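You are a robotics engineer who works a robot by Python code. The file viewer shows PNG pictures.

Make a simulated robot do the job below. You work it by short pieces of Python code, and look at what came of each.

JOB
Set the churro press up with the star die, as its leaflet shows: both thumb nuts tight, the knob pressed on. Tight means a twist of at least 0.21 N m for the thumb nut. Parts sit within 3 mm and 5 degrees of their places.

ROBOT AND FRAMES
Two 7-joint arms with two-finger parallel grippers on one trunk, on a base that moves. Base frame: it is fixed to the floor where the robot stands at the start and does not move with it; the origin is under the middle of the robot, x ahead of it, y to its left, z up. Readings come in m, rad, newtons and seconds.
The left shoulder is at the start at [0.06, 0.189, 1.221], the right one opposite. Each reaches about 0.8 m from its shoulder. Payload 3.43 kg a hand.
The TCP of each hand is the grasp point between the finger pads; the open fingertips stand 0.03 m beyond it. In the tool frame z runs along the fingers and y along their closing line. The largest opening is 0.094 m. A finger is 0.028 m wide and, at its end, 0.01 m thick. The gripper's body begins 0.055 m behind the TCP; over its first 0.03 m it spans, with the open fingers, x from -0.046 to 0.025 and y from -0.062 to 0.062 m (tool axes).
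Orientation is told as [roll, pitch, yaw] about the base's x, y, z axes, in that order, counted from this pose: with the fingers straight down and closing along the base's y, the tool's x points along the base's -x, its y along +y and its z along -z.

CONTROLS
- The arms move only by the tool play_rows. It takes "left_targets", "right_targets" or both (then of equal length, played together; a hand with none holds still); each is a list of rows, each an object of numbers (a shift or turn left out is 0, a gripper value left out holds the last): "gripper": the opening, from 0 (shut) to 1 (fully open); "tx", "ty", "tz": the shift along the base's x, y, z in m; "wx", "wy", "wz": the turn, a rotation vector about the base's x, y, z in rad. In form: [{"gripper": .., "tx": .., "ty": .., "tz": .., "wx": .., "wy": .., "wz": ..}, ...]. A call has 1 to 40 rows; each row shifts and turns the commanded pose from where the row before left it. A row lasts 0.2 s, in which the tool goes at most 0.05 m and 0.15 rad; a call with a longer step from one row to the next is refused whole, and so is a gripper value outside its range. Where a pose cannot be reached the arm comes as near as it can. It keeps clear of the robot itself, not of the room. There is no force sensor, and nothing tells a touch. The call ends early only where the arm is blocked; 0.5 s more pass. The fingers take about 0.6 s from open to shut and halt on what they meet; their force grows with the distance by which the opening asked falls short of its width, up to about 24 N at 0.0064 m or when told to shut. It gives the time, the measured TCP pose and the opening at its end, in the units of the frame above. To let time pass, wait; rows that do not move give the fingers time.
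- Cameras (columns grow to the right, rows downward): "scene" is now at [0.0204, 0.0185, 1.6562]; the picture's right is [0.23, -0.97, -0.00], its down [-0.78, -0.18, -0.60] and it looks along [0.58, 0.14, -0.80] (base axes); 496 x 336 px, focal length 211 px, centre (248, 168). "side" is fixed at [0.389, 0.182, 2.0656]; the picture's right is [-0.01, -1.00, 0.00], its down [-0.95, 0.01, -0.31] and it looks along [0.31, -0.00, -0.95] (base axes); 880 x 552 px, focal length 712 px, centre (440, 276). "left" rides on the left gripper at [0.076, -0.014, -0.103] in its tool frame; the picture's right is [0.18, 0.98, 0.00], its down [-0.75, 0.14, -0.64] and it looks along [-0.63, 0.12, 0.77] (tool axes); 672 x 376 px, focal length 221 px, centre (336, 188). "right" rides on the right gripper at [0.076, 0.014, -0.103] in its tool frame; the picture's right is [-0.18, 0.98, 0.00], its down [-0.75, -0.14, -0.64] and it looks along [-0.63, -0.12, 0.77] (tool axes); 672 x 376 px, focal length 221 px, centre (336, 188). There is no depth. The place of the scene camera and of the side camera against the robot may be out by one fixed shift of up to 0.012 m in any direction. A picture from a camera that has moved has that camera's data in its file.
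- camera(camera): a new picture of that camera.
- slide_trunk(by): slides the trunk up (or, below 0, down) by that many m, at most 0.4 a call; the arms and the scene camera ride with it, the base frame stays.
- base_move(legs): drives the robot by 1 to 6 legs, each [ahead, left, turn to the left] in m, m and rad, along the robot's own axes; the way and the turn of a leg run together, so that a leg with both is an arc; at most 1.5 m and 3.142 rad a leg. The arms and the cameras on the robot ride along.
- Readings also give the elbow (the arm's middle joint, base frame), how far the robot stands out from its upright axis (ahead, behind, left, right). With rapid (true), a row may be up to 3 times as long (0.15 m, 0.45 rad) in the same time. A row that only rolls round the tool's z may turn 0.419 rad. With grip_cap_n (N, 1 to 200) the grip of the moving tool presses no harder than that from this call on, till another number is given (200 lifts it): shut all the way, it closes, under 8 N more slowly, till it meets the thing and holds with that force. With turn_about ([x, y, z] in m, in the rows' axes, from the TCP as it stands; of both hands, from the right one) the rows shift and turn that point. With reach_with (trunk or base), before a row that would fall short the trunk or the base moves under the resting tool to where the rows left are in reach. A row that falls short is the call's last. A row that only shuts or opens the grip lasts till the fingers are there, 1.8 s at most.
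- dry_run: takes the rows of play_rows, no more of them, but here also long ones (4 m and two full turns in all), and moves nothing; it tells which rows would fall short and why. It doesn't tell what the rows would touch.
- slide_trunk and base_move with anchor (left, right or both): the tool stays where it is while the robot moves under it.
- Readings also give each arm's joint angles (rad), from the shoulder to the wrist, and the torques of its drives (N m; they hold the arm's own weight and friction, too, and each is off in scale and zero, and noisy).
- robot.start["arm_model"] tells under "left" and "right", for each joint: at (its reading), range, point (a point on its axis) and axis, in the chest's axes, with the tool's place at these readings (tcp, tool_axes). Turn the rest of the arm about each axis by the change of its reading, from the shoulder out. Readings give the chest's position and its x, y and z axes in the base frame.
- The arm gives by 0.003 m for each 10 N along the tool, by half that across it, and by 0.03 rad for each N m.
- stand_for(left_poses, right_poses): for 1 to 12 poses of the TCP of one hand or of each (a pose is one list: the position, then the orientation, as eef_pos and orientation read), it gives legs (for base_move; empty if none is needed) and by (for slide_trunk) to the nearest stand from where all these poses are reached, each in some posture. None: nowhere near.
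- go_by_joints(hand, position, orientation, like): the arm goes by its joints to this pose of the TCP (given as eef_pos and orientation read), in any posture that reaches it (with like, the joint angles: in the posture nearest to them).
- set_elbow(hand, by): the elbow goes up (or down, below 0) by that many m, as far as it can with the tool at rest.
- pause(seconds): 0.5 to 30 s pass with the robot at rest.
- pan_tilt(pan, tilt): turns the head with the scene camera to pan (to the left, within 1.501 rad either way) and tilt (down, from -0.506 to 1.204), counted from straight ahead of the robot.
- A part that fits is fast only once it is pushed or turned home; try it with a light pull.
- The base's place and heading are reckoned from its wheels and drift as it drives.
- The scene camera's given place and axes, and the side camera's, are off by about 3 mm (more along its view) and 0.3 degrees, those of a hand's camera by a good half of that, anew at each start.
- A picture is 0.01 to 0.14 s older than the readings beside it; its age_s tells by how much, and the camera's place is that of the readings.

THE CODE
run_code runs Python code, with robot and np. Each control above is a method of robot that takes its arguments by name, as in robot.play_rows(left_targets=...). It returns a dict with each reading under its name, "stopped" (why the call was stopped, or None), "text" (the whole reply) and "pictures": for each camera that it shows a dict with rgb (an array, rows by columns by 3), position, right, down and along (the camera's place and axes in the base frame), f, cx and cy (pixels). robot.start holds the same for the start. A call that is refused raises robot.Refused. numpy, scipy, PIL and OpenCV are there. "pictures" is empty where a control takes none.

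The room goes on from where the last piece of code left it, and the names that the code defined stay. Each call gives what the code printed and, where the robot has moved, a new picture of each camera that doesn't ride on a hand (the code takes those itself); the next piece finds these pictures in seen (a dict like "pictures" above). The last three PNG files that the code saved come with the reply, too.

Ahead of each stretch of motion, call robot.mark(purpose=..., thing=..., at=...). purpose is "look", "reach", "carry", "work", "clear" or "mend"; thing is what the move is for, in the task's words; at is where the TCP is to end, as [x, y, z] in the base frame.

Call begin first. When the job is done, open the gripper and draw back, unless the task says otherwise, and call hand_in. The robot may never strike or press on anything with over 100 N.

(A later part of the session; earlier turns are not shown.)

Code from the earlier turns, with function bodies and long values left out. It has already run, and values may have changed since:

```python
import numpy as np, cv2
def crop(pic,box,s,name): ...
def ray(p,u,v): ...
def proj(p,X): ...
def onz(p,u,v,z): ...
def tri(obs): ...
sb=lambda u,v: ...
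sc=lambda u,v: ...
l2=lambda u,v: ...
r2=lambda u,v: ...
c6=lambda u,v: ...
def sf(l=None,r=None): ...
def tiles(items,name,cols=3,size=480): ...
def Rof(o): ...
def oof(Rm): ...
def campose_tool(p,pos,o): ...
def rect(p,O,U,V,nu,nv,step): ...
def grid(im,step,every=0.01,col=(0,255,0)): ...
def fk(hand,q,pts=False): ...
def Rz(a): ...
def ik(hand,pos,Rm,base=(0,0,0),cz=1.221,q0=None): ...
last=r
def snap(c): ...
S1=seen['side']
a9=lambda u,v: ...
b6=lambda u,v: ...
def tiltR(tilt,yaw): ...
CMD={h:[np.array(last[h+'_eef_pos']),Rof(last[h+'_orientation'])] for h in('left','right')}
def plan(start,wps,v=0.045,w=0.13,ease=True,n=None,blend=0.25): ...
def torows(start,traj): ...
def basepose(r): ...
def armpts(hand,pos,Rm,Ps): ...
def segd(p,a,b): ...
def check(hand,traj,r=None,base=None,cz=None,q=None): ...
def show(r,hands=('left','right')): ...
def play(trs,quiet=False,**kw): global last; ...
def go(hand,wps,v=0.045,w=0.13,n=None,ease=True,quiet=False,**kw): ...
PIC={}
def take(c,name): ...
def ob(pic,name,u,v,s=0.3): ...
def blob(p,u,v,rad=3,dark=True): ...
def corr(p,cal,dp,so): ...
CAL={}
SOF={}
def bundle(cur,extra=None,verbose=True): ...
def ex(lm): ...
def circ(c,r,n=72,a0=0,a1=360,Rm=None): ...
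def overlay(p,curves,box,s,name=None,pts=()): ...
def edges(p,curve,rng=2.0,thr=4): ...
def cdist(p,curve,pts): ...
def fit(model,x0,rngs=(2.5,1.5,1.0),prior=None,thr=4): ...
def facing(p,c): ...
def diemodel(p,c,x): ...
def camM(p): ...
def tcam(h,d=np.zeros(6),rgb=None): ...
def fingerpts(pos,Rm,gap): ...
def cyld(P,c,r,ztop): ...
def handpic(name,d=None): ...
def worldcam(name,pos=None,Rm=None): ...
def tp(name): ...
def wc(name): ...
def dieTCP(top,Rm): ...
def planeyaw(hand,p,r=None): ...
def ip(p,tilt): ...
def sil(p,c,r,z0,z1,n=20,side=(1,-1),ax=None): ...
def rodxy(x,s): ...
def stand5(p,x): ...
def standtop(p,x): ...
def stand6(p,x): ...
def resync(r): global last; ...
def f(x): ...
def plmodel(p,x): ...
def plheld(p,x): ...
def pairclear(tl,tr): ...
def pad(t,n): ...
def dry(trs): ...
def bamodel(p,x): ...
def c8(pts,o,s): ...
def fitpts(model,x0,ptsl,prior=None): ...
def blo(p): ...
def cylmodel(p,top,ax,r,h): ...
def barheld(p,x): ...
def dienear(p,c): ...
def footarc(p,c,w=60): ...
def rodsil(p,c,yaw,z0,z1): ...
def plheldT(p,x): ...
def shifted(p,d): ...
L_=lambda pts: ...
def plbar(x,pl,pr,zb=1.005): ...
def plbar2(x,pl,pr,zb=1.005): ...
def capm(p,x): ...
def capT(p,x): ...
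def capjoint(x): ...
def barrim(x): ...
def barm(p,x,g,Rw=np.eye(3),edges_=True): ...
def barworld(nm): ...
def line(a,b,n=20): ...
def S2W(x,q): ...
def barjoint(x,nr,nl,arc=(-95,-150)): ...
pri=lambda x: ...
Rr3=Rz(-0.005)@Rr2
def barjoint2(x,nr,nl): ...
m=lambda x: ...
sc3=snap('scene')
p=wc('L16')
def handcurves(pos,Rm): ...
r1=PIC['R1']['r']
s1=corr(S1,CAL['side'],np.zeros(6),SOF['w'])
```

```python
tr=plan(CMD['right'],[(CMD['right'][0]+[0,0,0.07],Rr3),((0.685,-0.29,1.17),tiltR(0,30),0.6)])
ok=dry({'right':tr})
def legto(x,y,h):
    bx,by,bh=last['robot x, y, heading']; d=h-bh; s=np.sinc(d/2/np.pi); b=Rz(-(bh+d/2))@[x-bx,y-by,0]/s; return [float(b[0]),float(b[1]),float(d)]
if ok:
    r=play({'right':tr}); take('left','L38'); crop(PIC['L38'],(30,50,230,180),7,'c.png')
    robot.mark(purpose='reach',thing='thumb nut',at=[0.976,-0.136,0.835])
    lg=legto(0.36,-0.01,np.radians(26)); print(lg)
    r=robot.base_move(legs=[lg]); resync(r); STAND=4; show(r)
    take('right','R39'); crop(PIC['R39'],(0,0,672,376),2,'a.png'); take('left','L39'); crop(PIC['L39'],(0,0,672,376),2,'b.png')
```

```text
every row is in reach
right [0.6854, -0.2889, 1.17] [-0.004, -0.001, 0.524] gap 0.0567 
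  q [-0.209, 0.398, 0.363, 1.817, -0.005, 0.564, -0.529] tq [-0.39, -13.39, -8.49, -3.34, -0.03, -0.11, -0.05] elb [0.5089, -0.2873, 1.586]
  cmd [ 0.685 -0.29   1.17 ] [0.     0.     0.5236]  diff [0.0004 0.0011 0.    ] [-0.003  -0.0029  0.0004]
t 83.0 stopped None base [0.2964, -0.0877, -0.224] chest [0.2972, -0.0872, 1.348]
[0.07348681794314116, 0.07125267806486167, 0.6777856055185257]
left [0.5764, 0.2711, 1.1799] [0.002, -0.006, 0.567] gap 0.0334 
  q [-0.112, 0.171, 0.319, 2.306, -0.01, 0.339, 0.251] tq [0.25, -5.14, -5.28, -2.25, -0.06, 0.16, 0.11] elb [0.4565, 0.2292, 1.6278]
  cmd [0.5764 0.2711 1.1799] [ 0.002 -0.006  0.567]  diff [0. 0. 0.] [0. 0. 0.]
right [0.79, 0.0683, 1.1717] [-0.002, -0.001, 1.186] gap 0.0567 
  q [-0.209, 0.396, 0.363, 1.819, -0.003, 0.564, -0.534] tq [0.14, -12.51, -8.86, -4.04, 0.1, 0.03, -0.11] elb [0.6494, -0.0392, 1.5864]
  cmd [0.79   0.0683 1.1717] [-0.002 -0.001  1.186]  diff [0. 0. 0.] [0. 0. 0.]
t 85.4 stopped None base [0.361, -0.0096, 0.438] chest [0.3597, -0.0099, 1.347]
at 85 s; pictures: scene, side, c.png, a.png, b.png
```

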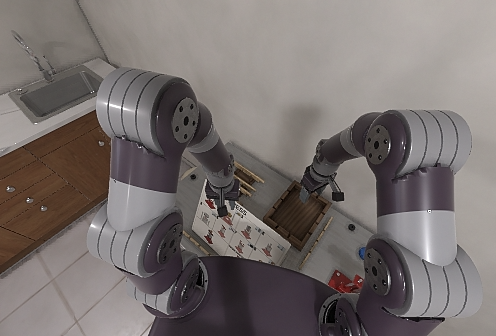

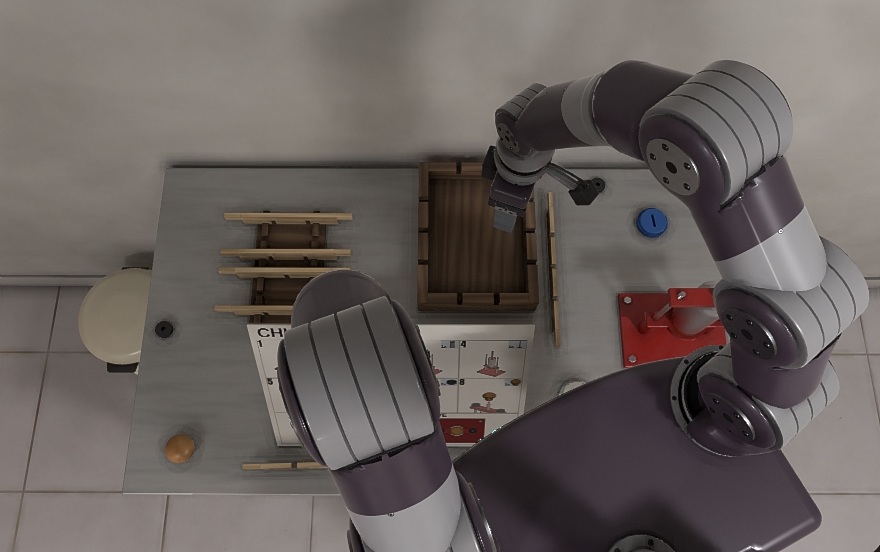

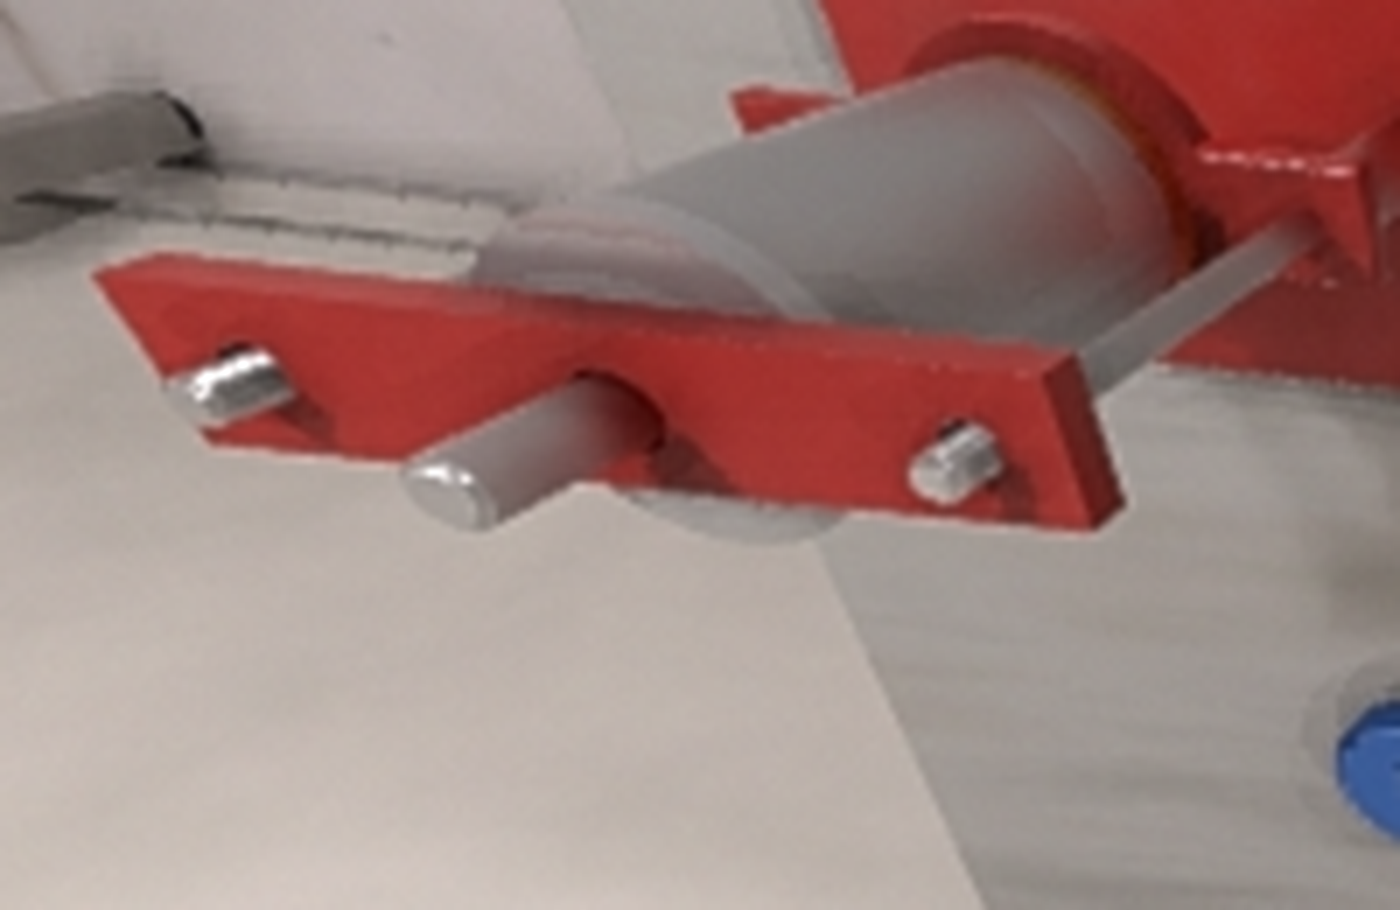

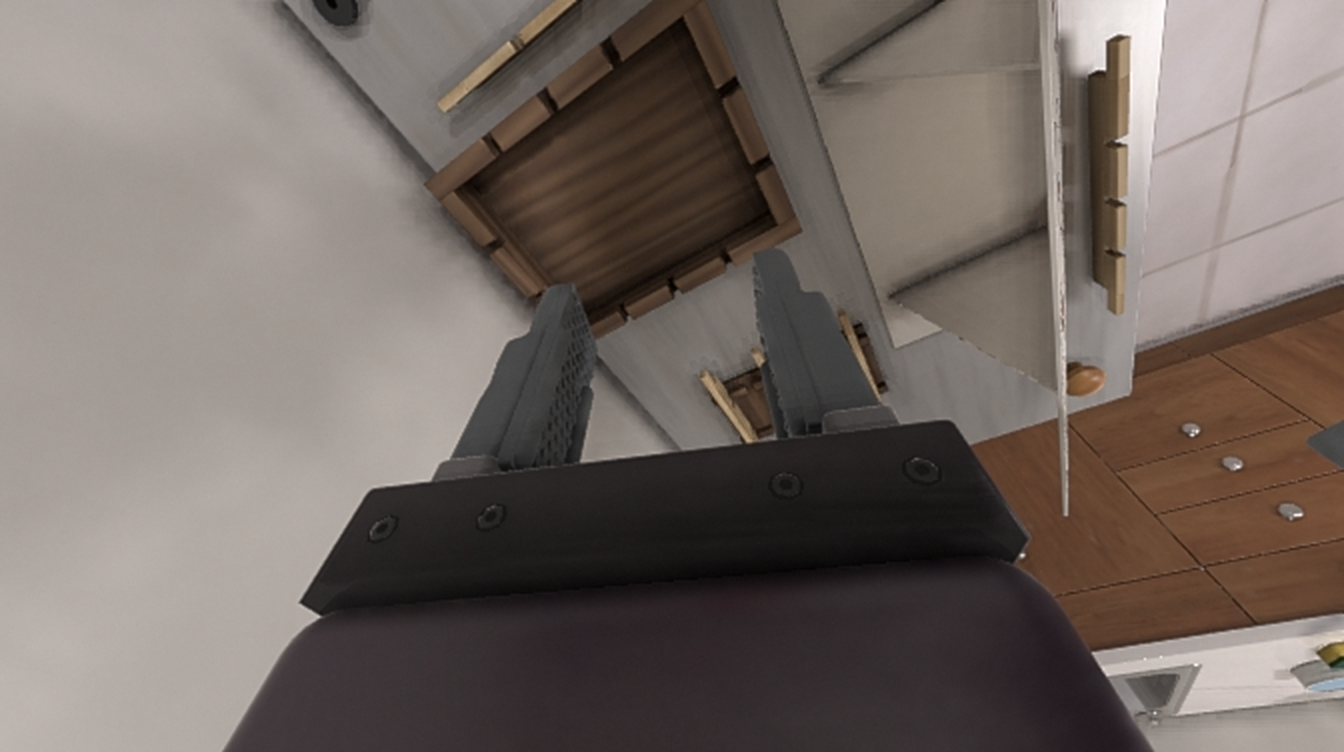

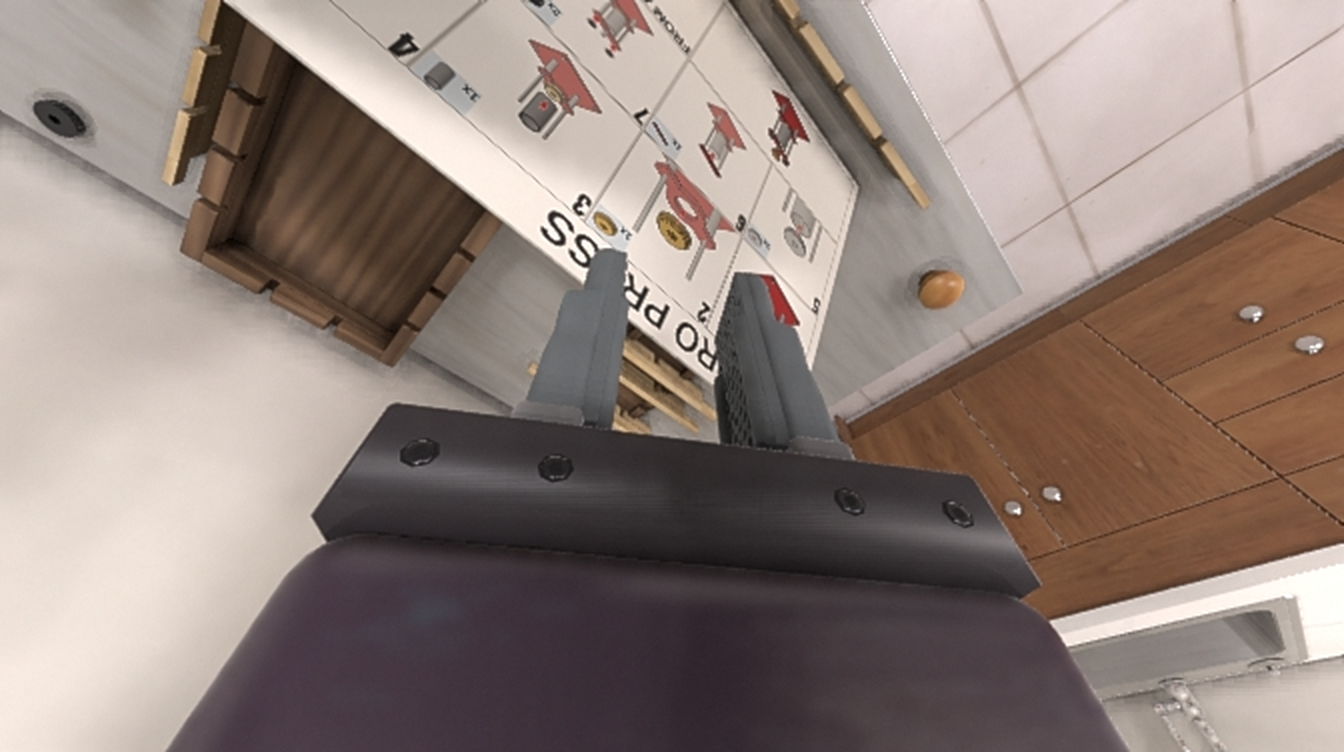

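```python
print(onz(wc('L39'),28.5,60.5,0.8134),onz(wc('R39'),166.5,1.5,0.8134),'slat top',tri([(wc('R39'),222,53),(wc('L39'),87,91)]))
Rn=tiltR(0,-1)
NUT=np.array([0.976,-0.136,0.8134])
tr=plan(CMD['right'],[((0.91,-0.12,1.08),tiltR(0,5),0.56),((0.96,-0.136,0.96),Rn),((0.961,-0.136,0.885),Rn)])
q=check('right',tr+[(NUT+[0,0,0.022],Rn,None)])
if dry({'right':tr+[(NUT+[0,0,0.022],Rn,None)]}):
    r=play({'right':tr}); take('right','R40'); crop(PIC['R40'],(0,0,672,376),2,'a.png'); take('left','L40'); crop(PIC['L40'],(0,0,160,140),7,'b.png')
```

```text
[ 0.9733 -0.1422  0.8134] [ 0.9759 -0.144   0.8134] slat top (array([ 0.9537, -0.0474,  0.8259]), [[0.0, 0.3], [-0.1, -0.2]])
[0.797 0.057 1.166] [-0.17  0.41  0.37  1.81 -0.    0.55 -0.51] err 0.000 0.00 rod 0.272 cam elb [ 0.66 -0.04  1.58] minz 1.221
[0.811 0.035 1.156] [-0.1   0.43  0.38  1.81 -0.    0.53 -0.45] err 0.000 0.00 rod 0.256 cam elb [ 0.67 -0.05  1.58] minz 1.211
[0.824 0.014 1.145] [-0.04  0.45  0.39  1.8  -0.    0.5  -0.39] err 0.000 0.00 rod 0.242 cam elb [ 0.68 -0.06  1.57] minz 1.200
[ 0.838 -0.007  1.135] [ 0.03  0.48  0.4   1.78 -0.    0.49 -0.34] err 0.000 0.00 rod 0.229 cam elb [ 0.69 -0.07  1.56] minz 1.190
[ 0.851 -0.028  1.125] [ 0.1   0.52  0.4   1.75 -0.    0.47 -0.28] err 0.000 0.00 rod 0.217 cam elb [ 0.71 -0.08  1.55] minz 1.180
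[ 0.865 -0.049  1.114] [ 0.16  0.56  0.4   1.72 -0.    0.47 -0.22] err 0.000 0.00 rod 0.207 cam elb [ 0.72 -0.09  1.55] minz 1.169
[ 0.878 -0.07   1.104] [ 0.22  0.6   0.4   1.68 -0.    0.46 -0.16] err 0.000 0.00 rod 0.199 cam elb [ 0.73 -0.1   1.54] minz 1.159
[ 0.892 -0.092  1.094] [ 0.28  0.65  0.39  1.63 -0.    0.47 -0.09] err 0.000 0.00 rod 0.192 cam elb [ 0.74 -0.12  1.52] minz 1.149
[ 0.906 -0.109  1.077] [ 0.33  0.72  0.38  1.57 -0.    0.47 -0.02] err 0.000 0.00 rod 0.185 cam elb [ 0.75 -0.13  1.51] minz 1.132
[ 0.921 -0.122  1.05 ] [ 0.36  0.82  0.37  1.48 -0.    0.47  0.02] err 0.000 0.00 rod 0.177 cam elb [ 0.77 -0.13  1.48] minz 1.105
[ 0.937 -0.129  1.015] [ 0.38  0.96  0.35  1.36 -0.    0.47  0.03] err 0.000 0.00 rod 0.170 cam elb [ 0.79 -0.14  1.45] minz 1.070
[ 0.952 -0.134  0.975] [ 0.39  1.11  0.32  1.23 -0.    0.48  0.05] err 0.000 0.00 rod 0.170 cam elb [ 0.8  -0.14  1.4 ] minz 1.030
[ 0.96  -0.136  0.934] [ 0.4   1.27  0.29  1.1  -0.    0.48  0.06] err 0.000 0.00 rod 0.171 cam elb [ 0.8  -0.14  1.36] minz 0.989
[ 0.961 -0.136  0.9  ] [ 0.4   1.39  0.27  1.   -0.    0.48  0.06] err 0.000 0.00 rod 0.172 cam elb [ 0.8  -0.14  1.33] minz 0.955
[ 0.961 -0.136  0.885] [ 0.4   1.45  0.25  0.96 -0.    0.49  0.06] err 0.000 0.00 rod 0.172 cam elb [ 0.8  -0.14  1.31] minz 0.940
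[ 0.976 -0.136  0.835] [ 0.4   1.75  0.1   0.68 -0.    0.61  0.06] err 0.000 0.00 rod 0.172 fore elb [ 0.79 -0.14  1.24] minz 0.890
every row is in reach
right [0.9606, -0.1354, 0.8828] [0.001, -0.001, -0.017] gap 0.0527 
  q [0.398, 1.428, 0.286, 0.946, -0.002, 0.478, 0.059] tq [0.02, -18.95, -8.48, -3.33, 0.03, -0.02, -0.04] elb [0.8005, -0.1422, 1.3113]
  cmd [ 0.961 -0.136  0.885] [ 0.      0.     -0.0175]  diff [-0.0004  0.0006 -0.0022] [ 0.001  -0.001   0.0005]
t 89.4 stopped None base [0.3609, -0.0097, 0.438] chest [0.3607, -0.01, 1.3476]
at 89 s; pictures: scene, side, a.png, b.png
```

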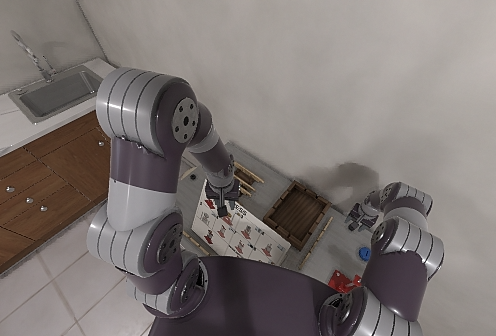

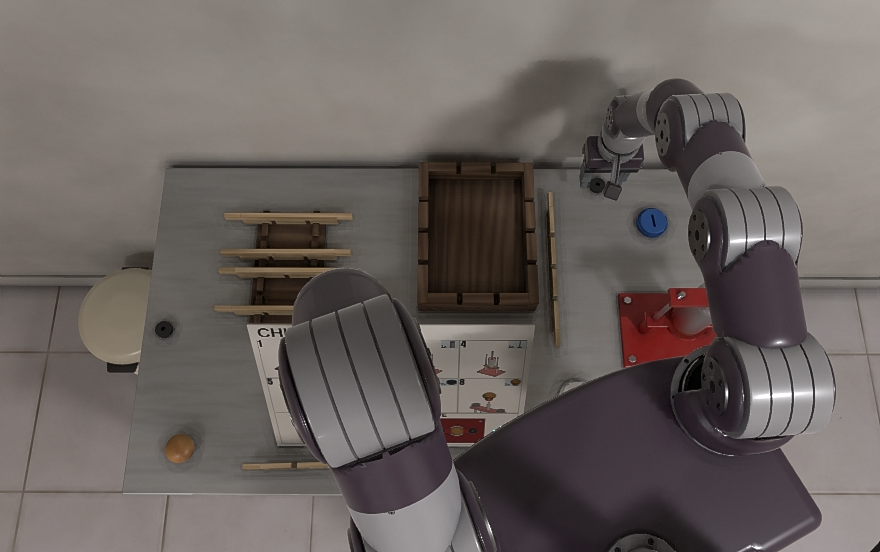

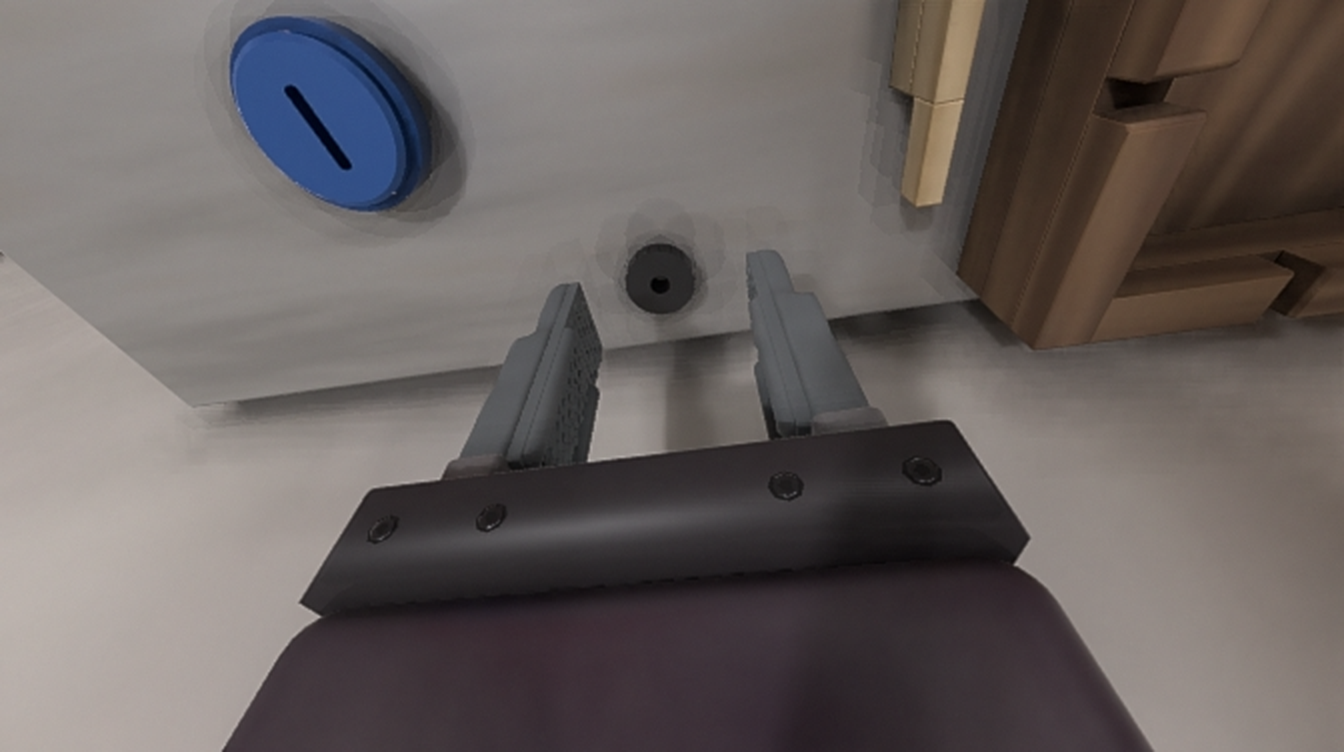

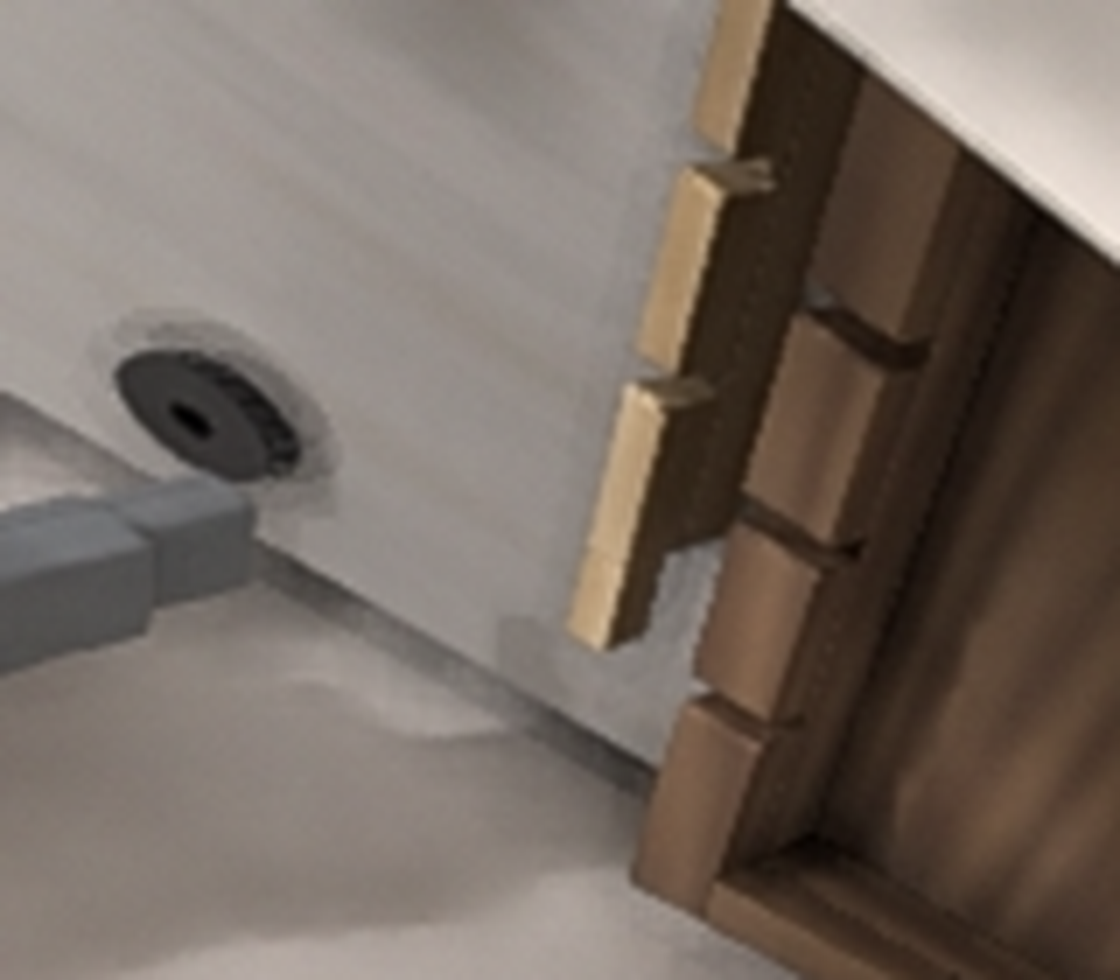

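```python
p=wc('R40')
def diem2(p,c):
    c=np.array(c); a=facing(p,c); return [(p,circ(c+[0,0,-0.0149],0.0289,40,a-70,a+70)),(p,circ(c+[0,0,-0.0057],0.0289,40,a-70,a+70))]
c0=onz(p,159.2,64,0.8215); xb_,E0=fit(lambda x:diem2(p,x),c0,rngs=(2.5,1.5,1))
def nutm(p,x): 
    a=facing(p,x[:3]); return [(p,circ(x[:3],x[3],40,a+100,a+260)),(p,circ(x[:3],x[4],20)),(p,circ(np.array(x[:3])-[0,0,x[5]],x[3],30,a-60,a+60))]
zt=xb_[2]-0.008
c0=onz(p,330,142.3,zt); x,E=fit(lambda x:nutm(p,x),np.r_[c0,0.016,0.004,0.008],rngs=(2,1.5,1),prior=lambda x:(x[2]-zt)/0.0005)
overlay(p,[c for _,c in nutm(p,x)],(300,110,360,170),12,'a.png',np.vstack(E)); XN=x.copy()
print(x[:3]-tp('R40')[0],'table edge',onz(p,340,170.5,xb_[2]-0.021))
p4=wc('R4'); n4=onz(p4,200+965/3.6,538/3.6,0.814); o,d=ray(p4,200+965/3.6,538/3.6); c=np.array([0.980,-0.1358]); s=((c-o[:2])@d[:2])/(d[:2]@d[:2]); n4=o+s*d; print(n4)
overlay(p4,[circ(n4,x[3]),circ(n4-[0,0,0.008],x[3]),circ(n4-[0,0,0.013],0.008)],(440,120,500,165),20,'b.png')
```

```text
fit [ 0.8924 -0.239   0.8212] sd mm [0.04 0.28 0.57] rms px [(36, 0.27), (39, 0.21)]
fit [ 0.9745 -0.1425  0.8132  0.015   0.0041  0.0089] sd mm [0.28 0.09 0.49 0.09 0.   0.45] rms px [(40, 0.15), (18, 0.13), (30, 0.13)]
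[ 0.0139 -0.0071 -0.0696] table edge [ 1.0145 -0.1413  0.8002]
[ 0.9798 -0.1357  0.8139]
at 89 s; pictures: a.png, b.png
```

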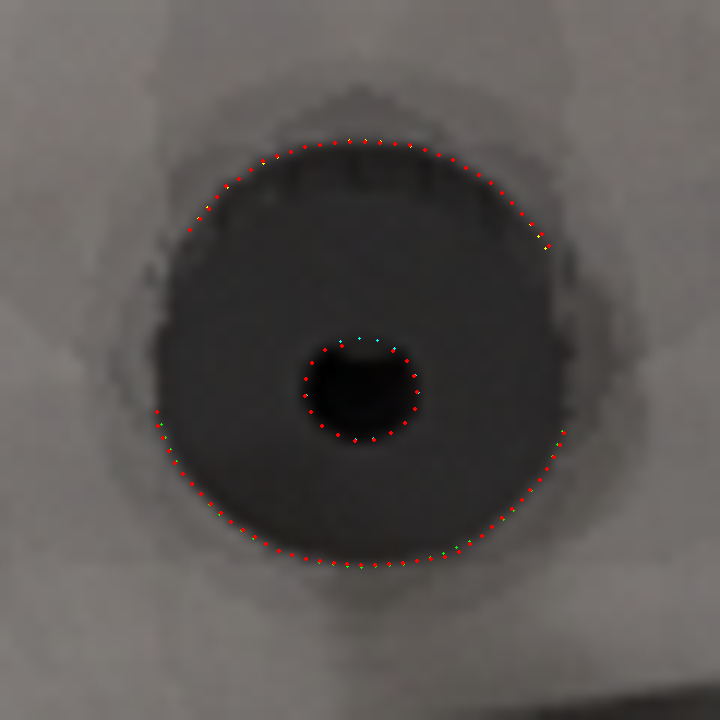

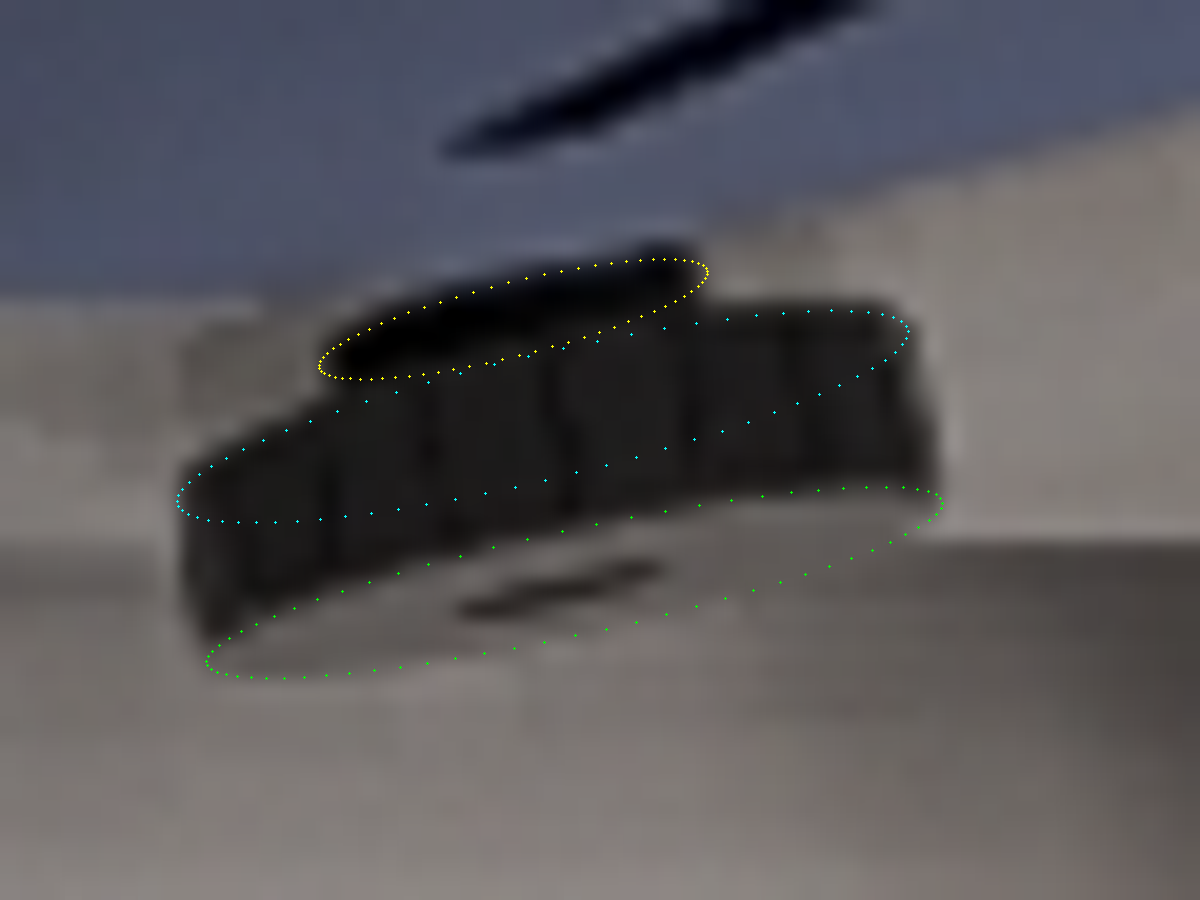

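```python
T=CMD['right'][0]+[0.0134,-0.007,-0.0478]
tr=plan(CMD['right'],[(T+[0,0,0.02],Rn),(T,Rn,0.48)],v=0.02)
r=play({'right':tr}); take('right','R41'); hp=handpic('R41')
def nutT(p,x): 
    c=np.array(x[:3]); return [(p,circ(c,0.015,30,110,250)),(p,circ(c,0.0041,20,60,300)),(p,circ(c+[0,0,0.009],0.015,30,-55,55))]
x,E=fit(lambda x:nutT(hp,x),[0,0,0.0205],rngs=(3,2,1))
overlay(hp,[c for _,c in nutT(hp,x)],(280,110,390,200),10,'a.png',np.vstack(E))
```

```text
right [0.9741, -0.144, 0.8377] [0.001, 0.003, -0.014] gap 0.0449 
  q [0.415, 1.703, 0.159, 0.689, 0.0, 0.59, 0.04] tq [0.43, -19.19, -8.98, -3.69, 0.02, -0.08, -0.07] elb [0.792, -0.148, 1.2495]
  cmd [ 0.9744 -0.143   0.8372] [ 0.      0.     -0.0175]  diff [-0.0003 -0.001   0.0005] [0.001  0.003  0.0035]
t 90.7 stopped None base [0.3609, -0.0097, 0.438] chest [0.3606, -0.01, 1.3476]
fit [-0.0013  0.0008  0.0225] sd mm [0.14 0.05 0.24] rms px [(30, 0.25), (20, 0.13), (30, 0.1)]
at 91 s; pictures: scene, side, a.png
```

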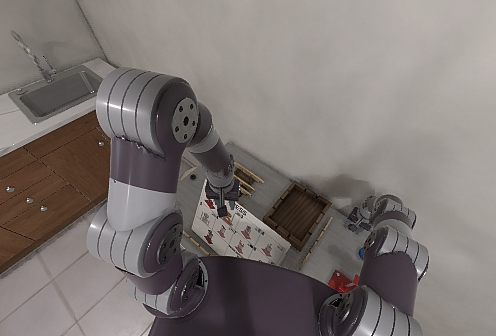

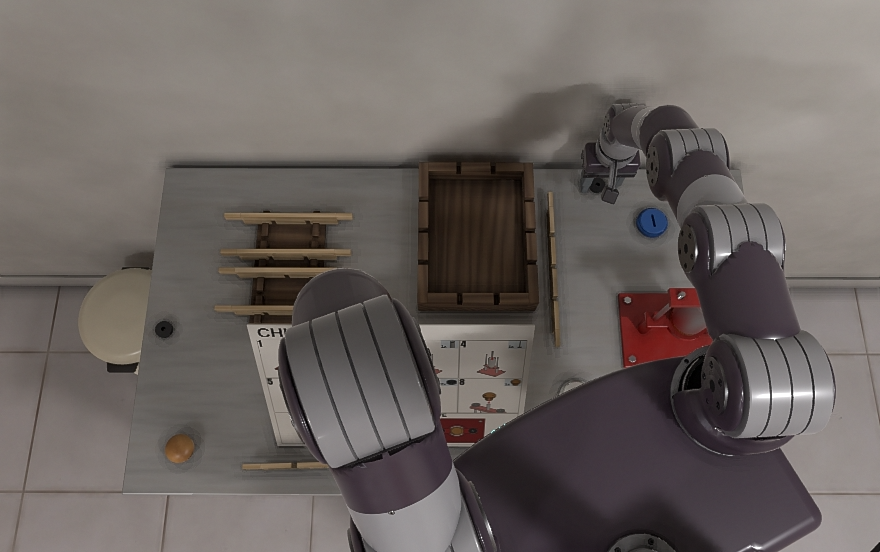

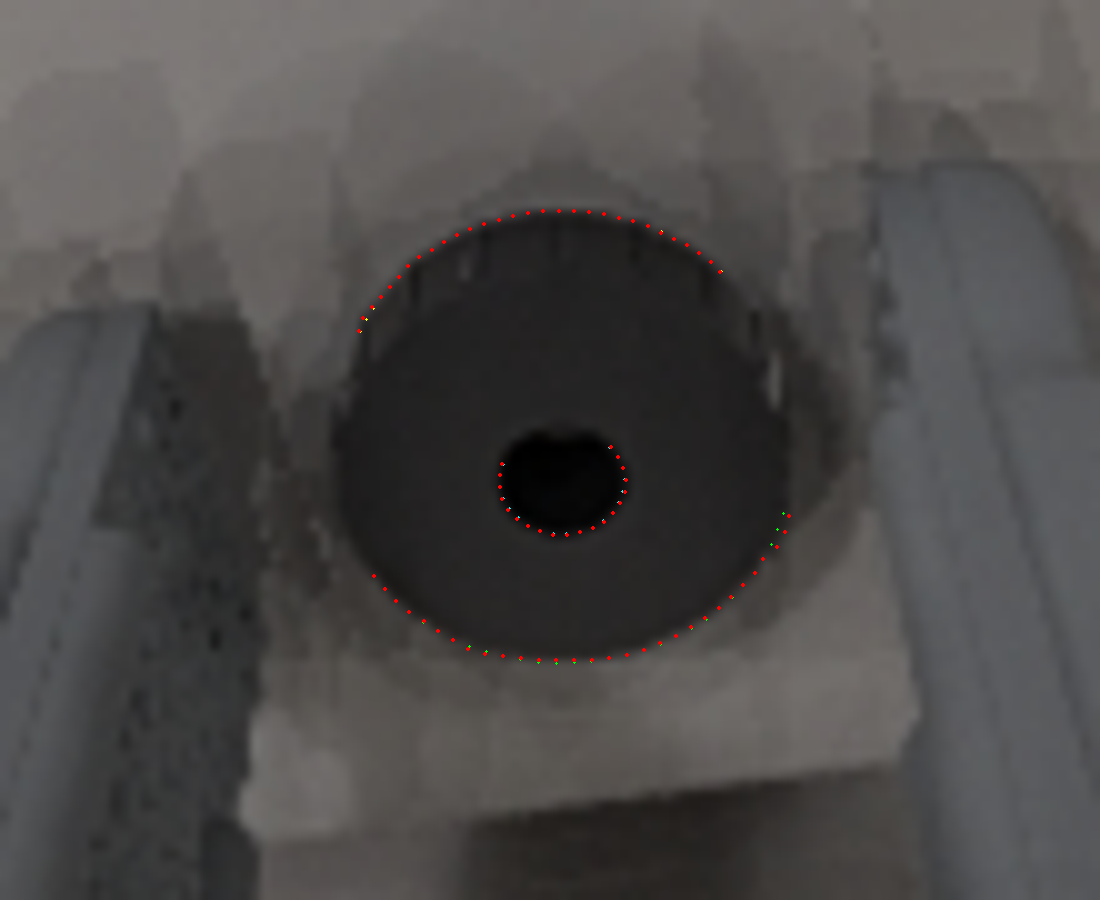

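```python
T=CMD['right'][0]+[0.001,0.0005,-0.0015]
r=play({'right':[(T,Rn,None),(T,Rn,0.0)]}); take('right','R42'); hp=handpic('R42')
x,E=fit(lambda x:nutT(hp,x),[0,0,0.021],rngs=(2,1.5,1)); NT=x.copy()
overlay(hp,[c for _,c in nutT(hp,x)],(280,110,390,200),10,'a.png',np.vstack(E))
```

```text
right [0.9749, -0.1442, 0.8346] [0.004, -0.003, -0.016] gap 0.0292 
  q [0.417, 1.719, 0.15, 0.674, 0.01, 0.595, 0.03] tq [0.32, -17.33, -8.74, -3.58, -0.02, 0.15, -0.09] elb [0.7918, -0.1496, 1.246]
  cmd [ 0.9754 -0.1425  0.8357] [ 0.      0.     -0.0175]  diff [-0.0005 -0.0017 -0.0011] [ 0.0039 -0.0031  0.0015]
t 91.8 stopped None base [0.3609, -0.0097, 0.438] chest [0.3607, -0.01, 1.3476]
fit [-0.0002 -0.0003  0.02  ] sd mm [0.15 0.07 0.27] rms px [(26, 0.3), (20, 0.33), (30, 0.12)]
at 92 s; pictures: scene, side, a.png
```

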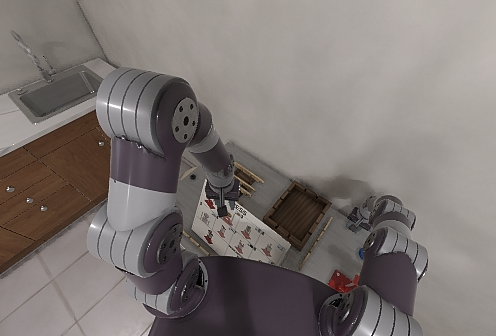

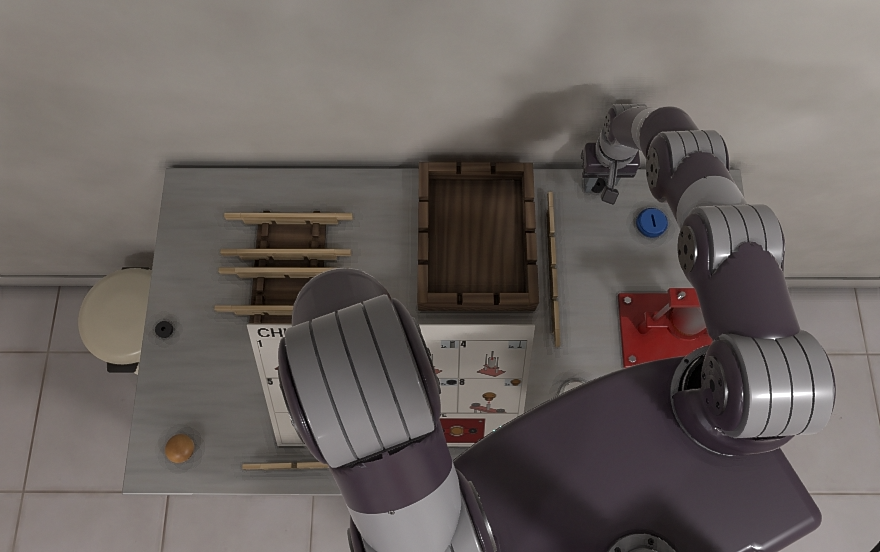

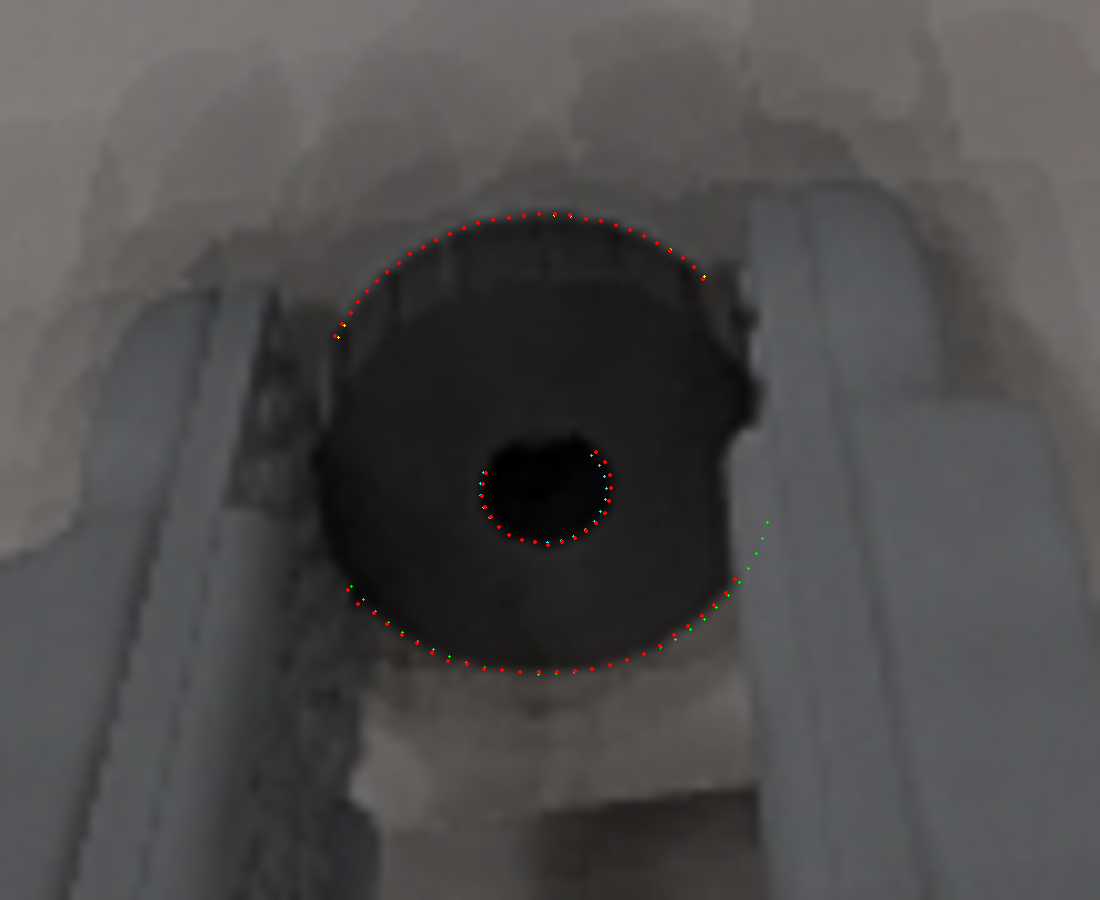

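```python
CEN=np.array([0.681,-0.256,0]); RODS=[((CEN[0]+s*0.001,CEN[1]+s*0.056,0.87),(CEN[0]+s*0.001,CEN[1]+s*0.056,1.04)) for s in(1,-1)]+[((CEN[0],CEN[1],0.9),(CEN[0],CEN[1],1.063))]
ROD=np.array([0.680,-0.312,1.0365]); py=planeyaw('right',ROD); print(py)
Y0=py+163
T=ROD+[0,0,0.059]
tr=plan(CMD['right'],[((0.955,-0.15,0.93),Rn),((0.86,-0.24,1.07),tiltR(0,30)),((0.72,-0.31,1.125),tiltR(0,100)),(T,tiltR(0,Y0))],w=0.14)
def spin(p,y0,y1,dz=0,step=22.0,g=None,ease=True):
    n=int(np.ceil(abs(y1-y0)/step)); w=np.ones(n+(1 if ease else 0))
    if ease: w[0]=w[-1]=0.5
    s=np.cumsum(w)/w.sum()
    return [(np.array(p)+[0,0,dz*t],tiltR(0,y0+(y1-y0)*t),g) for t in s]
q=check('right',tr)
Tn=ROD+[0,0,0.024]
ok=dry({'right':tr+[(Tn,tiltR(0,Y0),None)]+spin(Tn,Y0,Y0-326)})
```

```text
-40.00659977317234
[ 0.97  -0.144  0.859] [ 0.41  1.58  0.21  0.8  -0.    0.55  0.04] err 0.000 0.00 rod 0.184 cam elb [ 0.8  -0.15  1.28] minz 0.914
[ 0.961 -0.148  0.901] [ 0.42  1.37  0.29  0.99 -0.    0.48  0.03] err 0.000 0.00 rod 0.173 cam elb [ 0.8  -0.15  1.33] minz 0.956
[ 0.946 -0.159  0.938] [ 0.44  1.2   0.35  1.16 -0.    0.43 -0.03] err 0.000 0.00 rod 0.155 cam elb [ 0.8  -0.16  1.37] minz 0.993
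[ 0.927 -0.177  0.972] [ 0.49  1.04  0.4   1.31 -0.    0.39 -0.19] err 0.000 0.00 rod 0.134 cam elb [ 0.79 -0.17  1.41] minz 1.027
[ 0.905 -0.197  1.003] [ 0.54  0.9   0.44  1.45 -0.    0.35 -0.36] err 0.000 0.00 rod 0.124 cam elb [ 0.78 -0.18  1.45] minz 1.058
[ 0.885 -0.216  1.031] [ 0.59  0.78  0.46  1.57 -0.    0.34 -0.54] err 0.000 0.00 rod 0.113 cam elb [ 0.76 -0.2   1.48] minz 1.086
[ 0.865 -0.232  1.054] [ 0.64  0.68  0.47  1.66 -0.    0.33 -0.71] err 0.000 0.00 rod 0.112 cam elb [ 0.75 -0.21  1.5 ] minz 1.109
[ 0.847 -0.244  1.07 ] [ 0.68  0.6   0.48  1.74 -0.    0.32 -0.89] err 0.000 0.00 rod 0.118 cam elb [ 0.73 -0.22  1.52] minz 1.125
[ 0.831 -0.254  1.081] [ 0.72  0.55  0.5   1.8  -0.    0.3  -1.06] err 0.000 0.00 rod 0.114 body elb [ 0.72 -0.22  1.53] minz 1.136
[ 0.815 -0.262  1.088] [ 0.76  0.5   0.51  1.85 -0.    0.28 -1.23] err 0.000 0.00 rod 0.103 body elb [ 0.71 -0.23  1.54] minz 1.143
[ 0.8   -0.27   1.094] [ 0.8   0.46  0.52  1.9  -0.    0.27 -1.4 ] err 0.000 0.00 rod 0.097 body elb [ 0.7  -0.23  1.55] minz 1.149
[ 0.784 -0.278  1.1  ] [ 0.84  0.42  0.53  1.94 -0.    0.25 -1.58] err 0.000 0.00 rod 0.097 body elb [ 0.69 -0.24  1.56] minz 1.155
[ 0.769 -0.286  1.106] [ 0.88  0.38  0.53  1.99 -0.    0.24 -1.76] err 0.000 0.00 rod 0.098 body elb [ 0.68 -0.24  1.57] minz 1.161
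[ 0.754 -0.293  1.112] [ 0.92  0.34  0.54  2.03 -0.    0.23 -1.94] err 0.000 0.00 rod 0.101 body elb [ 0.67 -0.25  1.57] minz 1.167
[ 0.738 -0.301  1.118] [ 0.97  0.31  0.54  2.07 -0.    0.22 -2.12] err 0.000 0.00 rod 0.106 body elb [ 0.66 -0.25  1.58] minz 1.173
[ 0.723 -0.307  1.119] [ 1.02  0.28  0.55  2.1  -0.    0.21 -2.3 ] err 0.000 0.00 rod 0.108 body elb [ 0.65 -0.26  1.58] minz 1.174
[ 0.709 -0.31   1.116] [ 1.06  0.27  0.57  2.13 -0.    0.17 -2.47] err 0.000 0.00 rod 0.105 body elb [ 0.64 -0.26  1.58] minz 1.171
[ 0.695 -0.311  1.107] [ 1.09  0.28  0.6   2.15 -0.01  0.12 -2.64] err 0.000 0.00 rod 0.095 body elb [ 0.64 -0.27  1.58] minz 1.162
[ 0.685 -0.312  1.099] [ 1.12  0.29  0.62  2.16 -0.01  0.08 -2.77] err 0.000 0.00 rod 0.087 body elb [ 0.64 -0.28  1.57] minz 1.154
[ 0.68  -0.312  1.096] [ 1.14  0.29  0.63  2.17 -0.01  0.06 -2.83] err 0.000 0.00 rod 0.084 body elb [ 0.64 -0.28  1.57] minz 1.150
every row is in reach
at 92 s; pictures: scene, side
```

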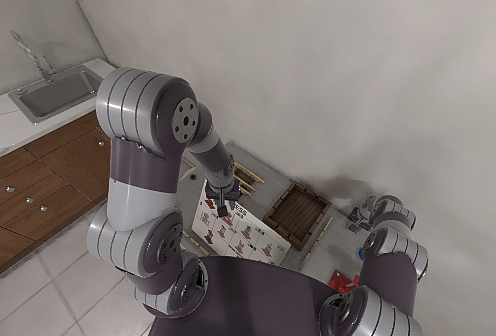

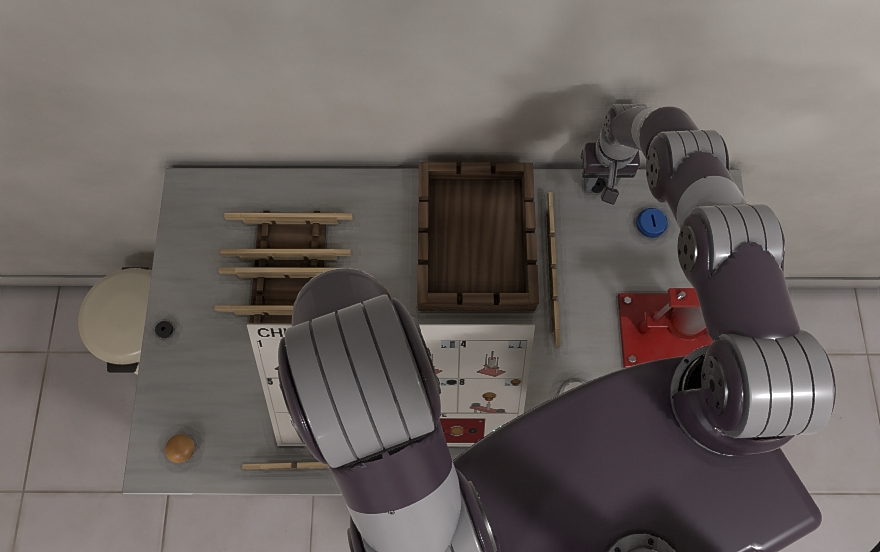

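```python
import inspect
print(len(tr), tr[0][0], tr[-1][0], tr[-1][2] if len(tr[-1])>2 else None)
print(CMD['right'][0], Y0, ROD, T)
for t in tr: print(np.round(t[0],3), np.round(oof(t[1]),2))
```

```text
20 [ 0.9704 -0.1443  0.8589] [ 0.68   -0.312   1.0955] None
[ 0.9754 -0.1425  0.8357] 122.99340022682766 [ 0.68   -0.312   1.0365] [ 0.68   -0.312   1.0955]
[ 0.97  -0.144  0.859] [ 0.    0.   -0.02]
[ 0.961 -0.148  0.901] [ 0.    0.   -0.02]
[ 0.946 -0.159  0.938] [0.   0.   0.02]
[ 0.927 -0.177  0.972] [0.   0.   0.14]
[ 0.905 -0.197  1.003] [0.   0.   0.27]
[ 0.885 -0.216  1.031] [0.   0.   0.39]
[ 0.865 -0.232  1.054] [0.   0.   0.51]
[ 0.847 -0.244  1.07 ] [0.   0.   0.64]
[ 0.831 -0.254  1.081] [0.   0.   0.78]
[ 0.815 -0.262  1.088] [0.   0.   0.91]
[ 0.8   -0.27   1.094] [0.   0.   1.05]
[ 0.784 -0.278  1.1  ] [0.   0.   1.18]
[ 0.769 -0.286  1.106] [0.   0.   1.32]
[ 0.754 -0.293  1.112] [0.   0.   1.45]
[ 0.738 -0.301  1.118] [0.   0.   1.59]
[ 0.723 -0.307  1.119] [0.   0.   1.72]
[ 0.709 -0.31   1.116] [0.   0.   1.86]
[ 0.695 -0.311  1.107] [0.   0.   1.99]
[ 0.685 -0.312  1.099] [0.  0.  2.1]
[ 0.68  -0.312  1.096] [0.   0.   2.15]
at 92 s; pictures: none, as the robot has not moved
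```

```python
robot.mark(purpose='carry',thing='thumb nut',at=[0.68,-0.312,1.0705])
r=play({'right':tr})
p=take('right','R43'); take('scene','S43'); take('side','D43')
from PIL import Image
Image.fromarray(PIC['R43']['rgb']).resize((1344,752),Image.LANCZOS).save('r43.png')
```

```text
right [0.6788, -0.3122, 1.0953] [0.005, -0.002, 2.149] gap 0.0292 
  q [1.133, 0.255, 0.681, 2.135, -0.049, 0.073, -2.794] tq [-0.42, -10.49, -6.3, -1.78, -0.02, -0.03, -0.04] elb [0.637, -0.2767, 1.5689]
  cmd [ 0.68   -0.312   1.0955] [0.     0.     2.1466]  diff [-0.0012 -0.0002 -0.0002] [-0.0011  0.0053  0.0024]
t 96.2 stopped None base [0.3609, -0.0097, 0.438] chest [0.3587, -0.0109, 1.3492]
at 96 s; pictures: scene, side, r43.png
```

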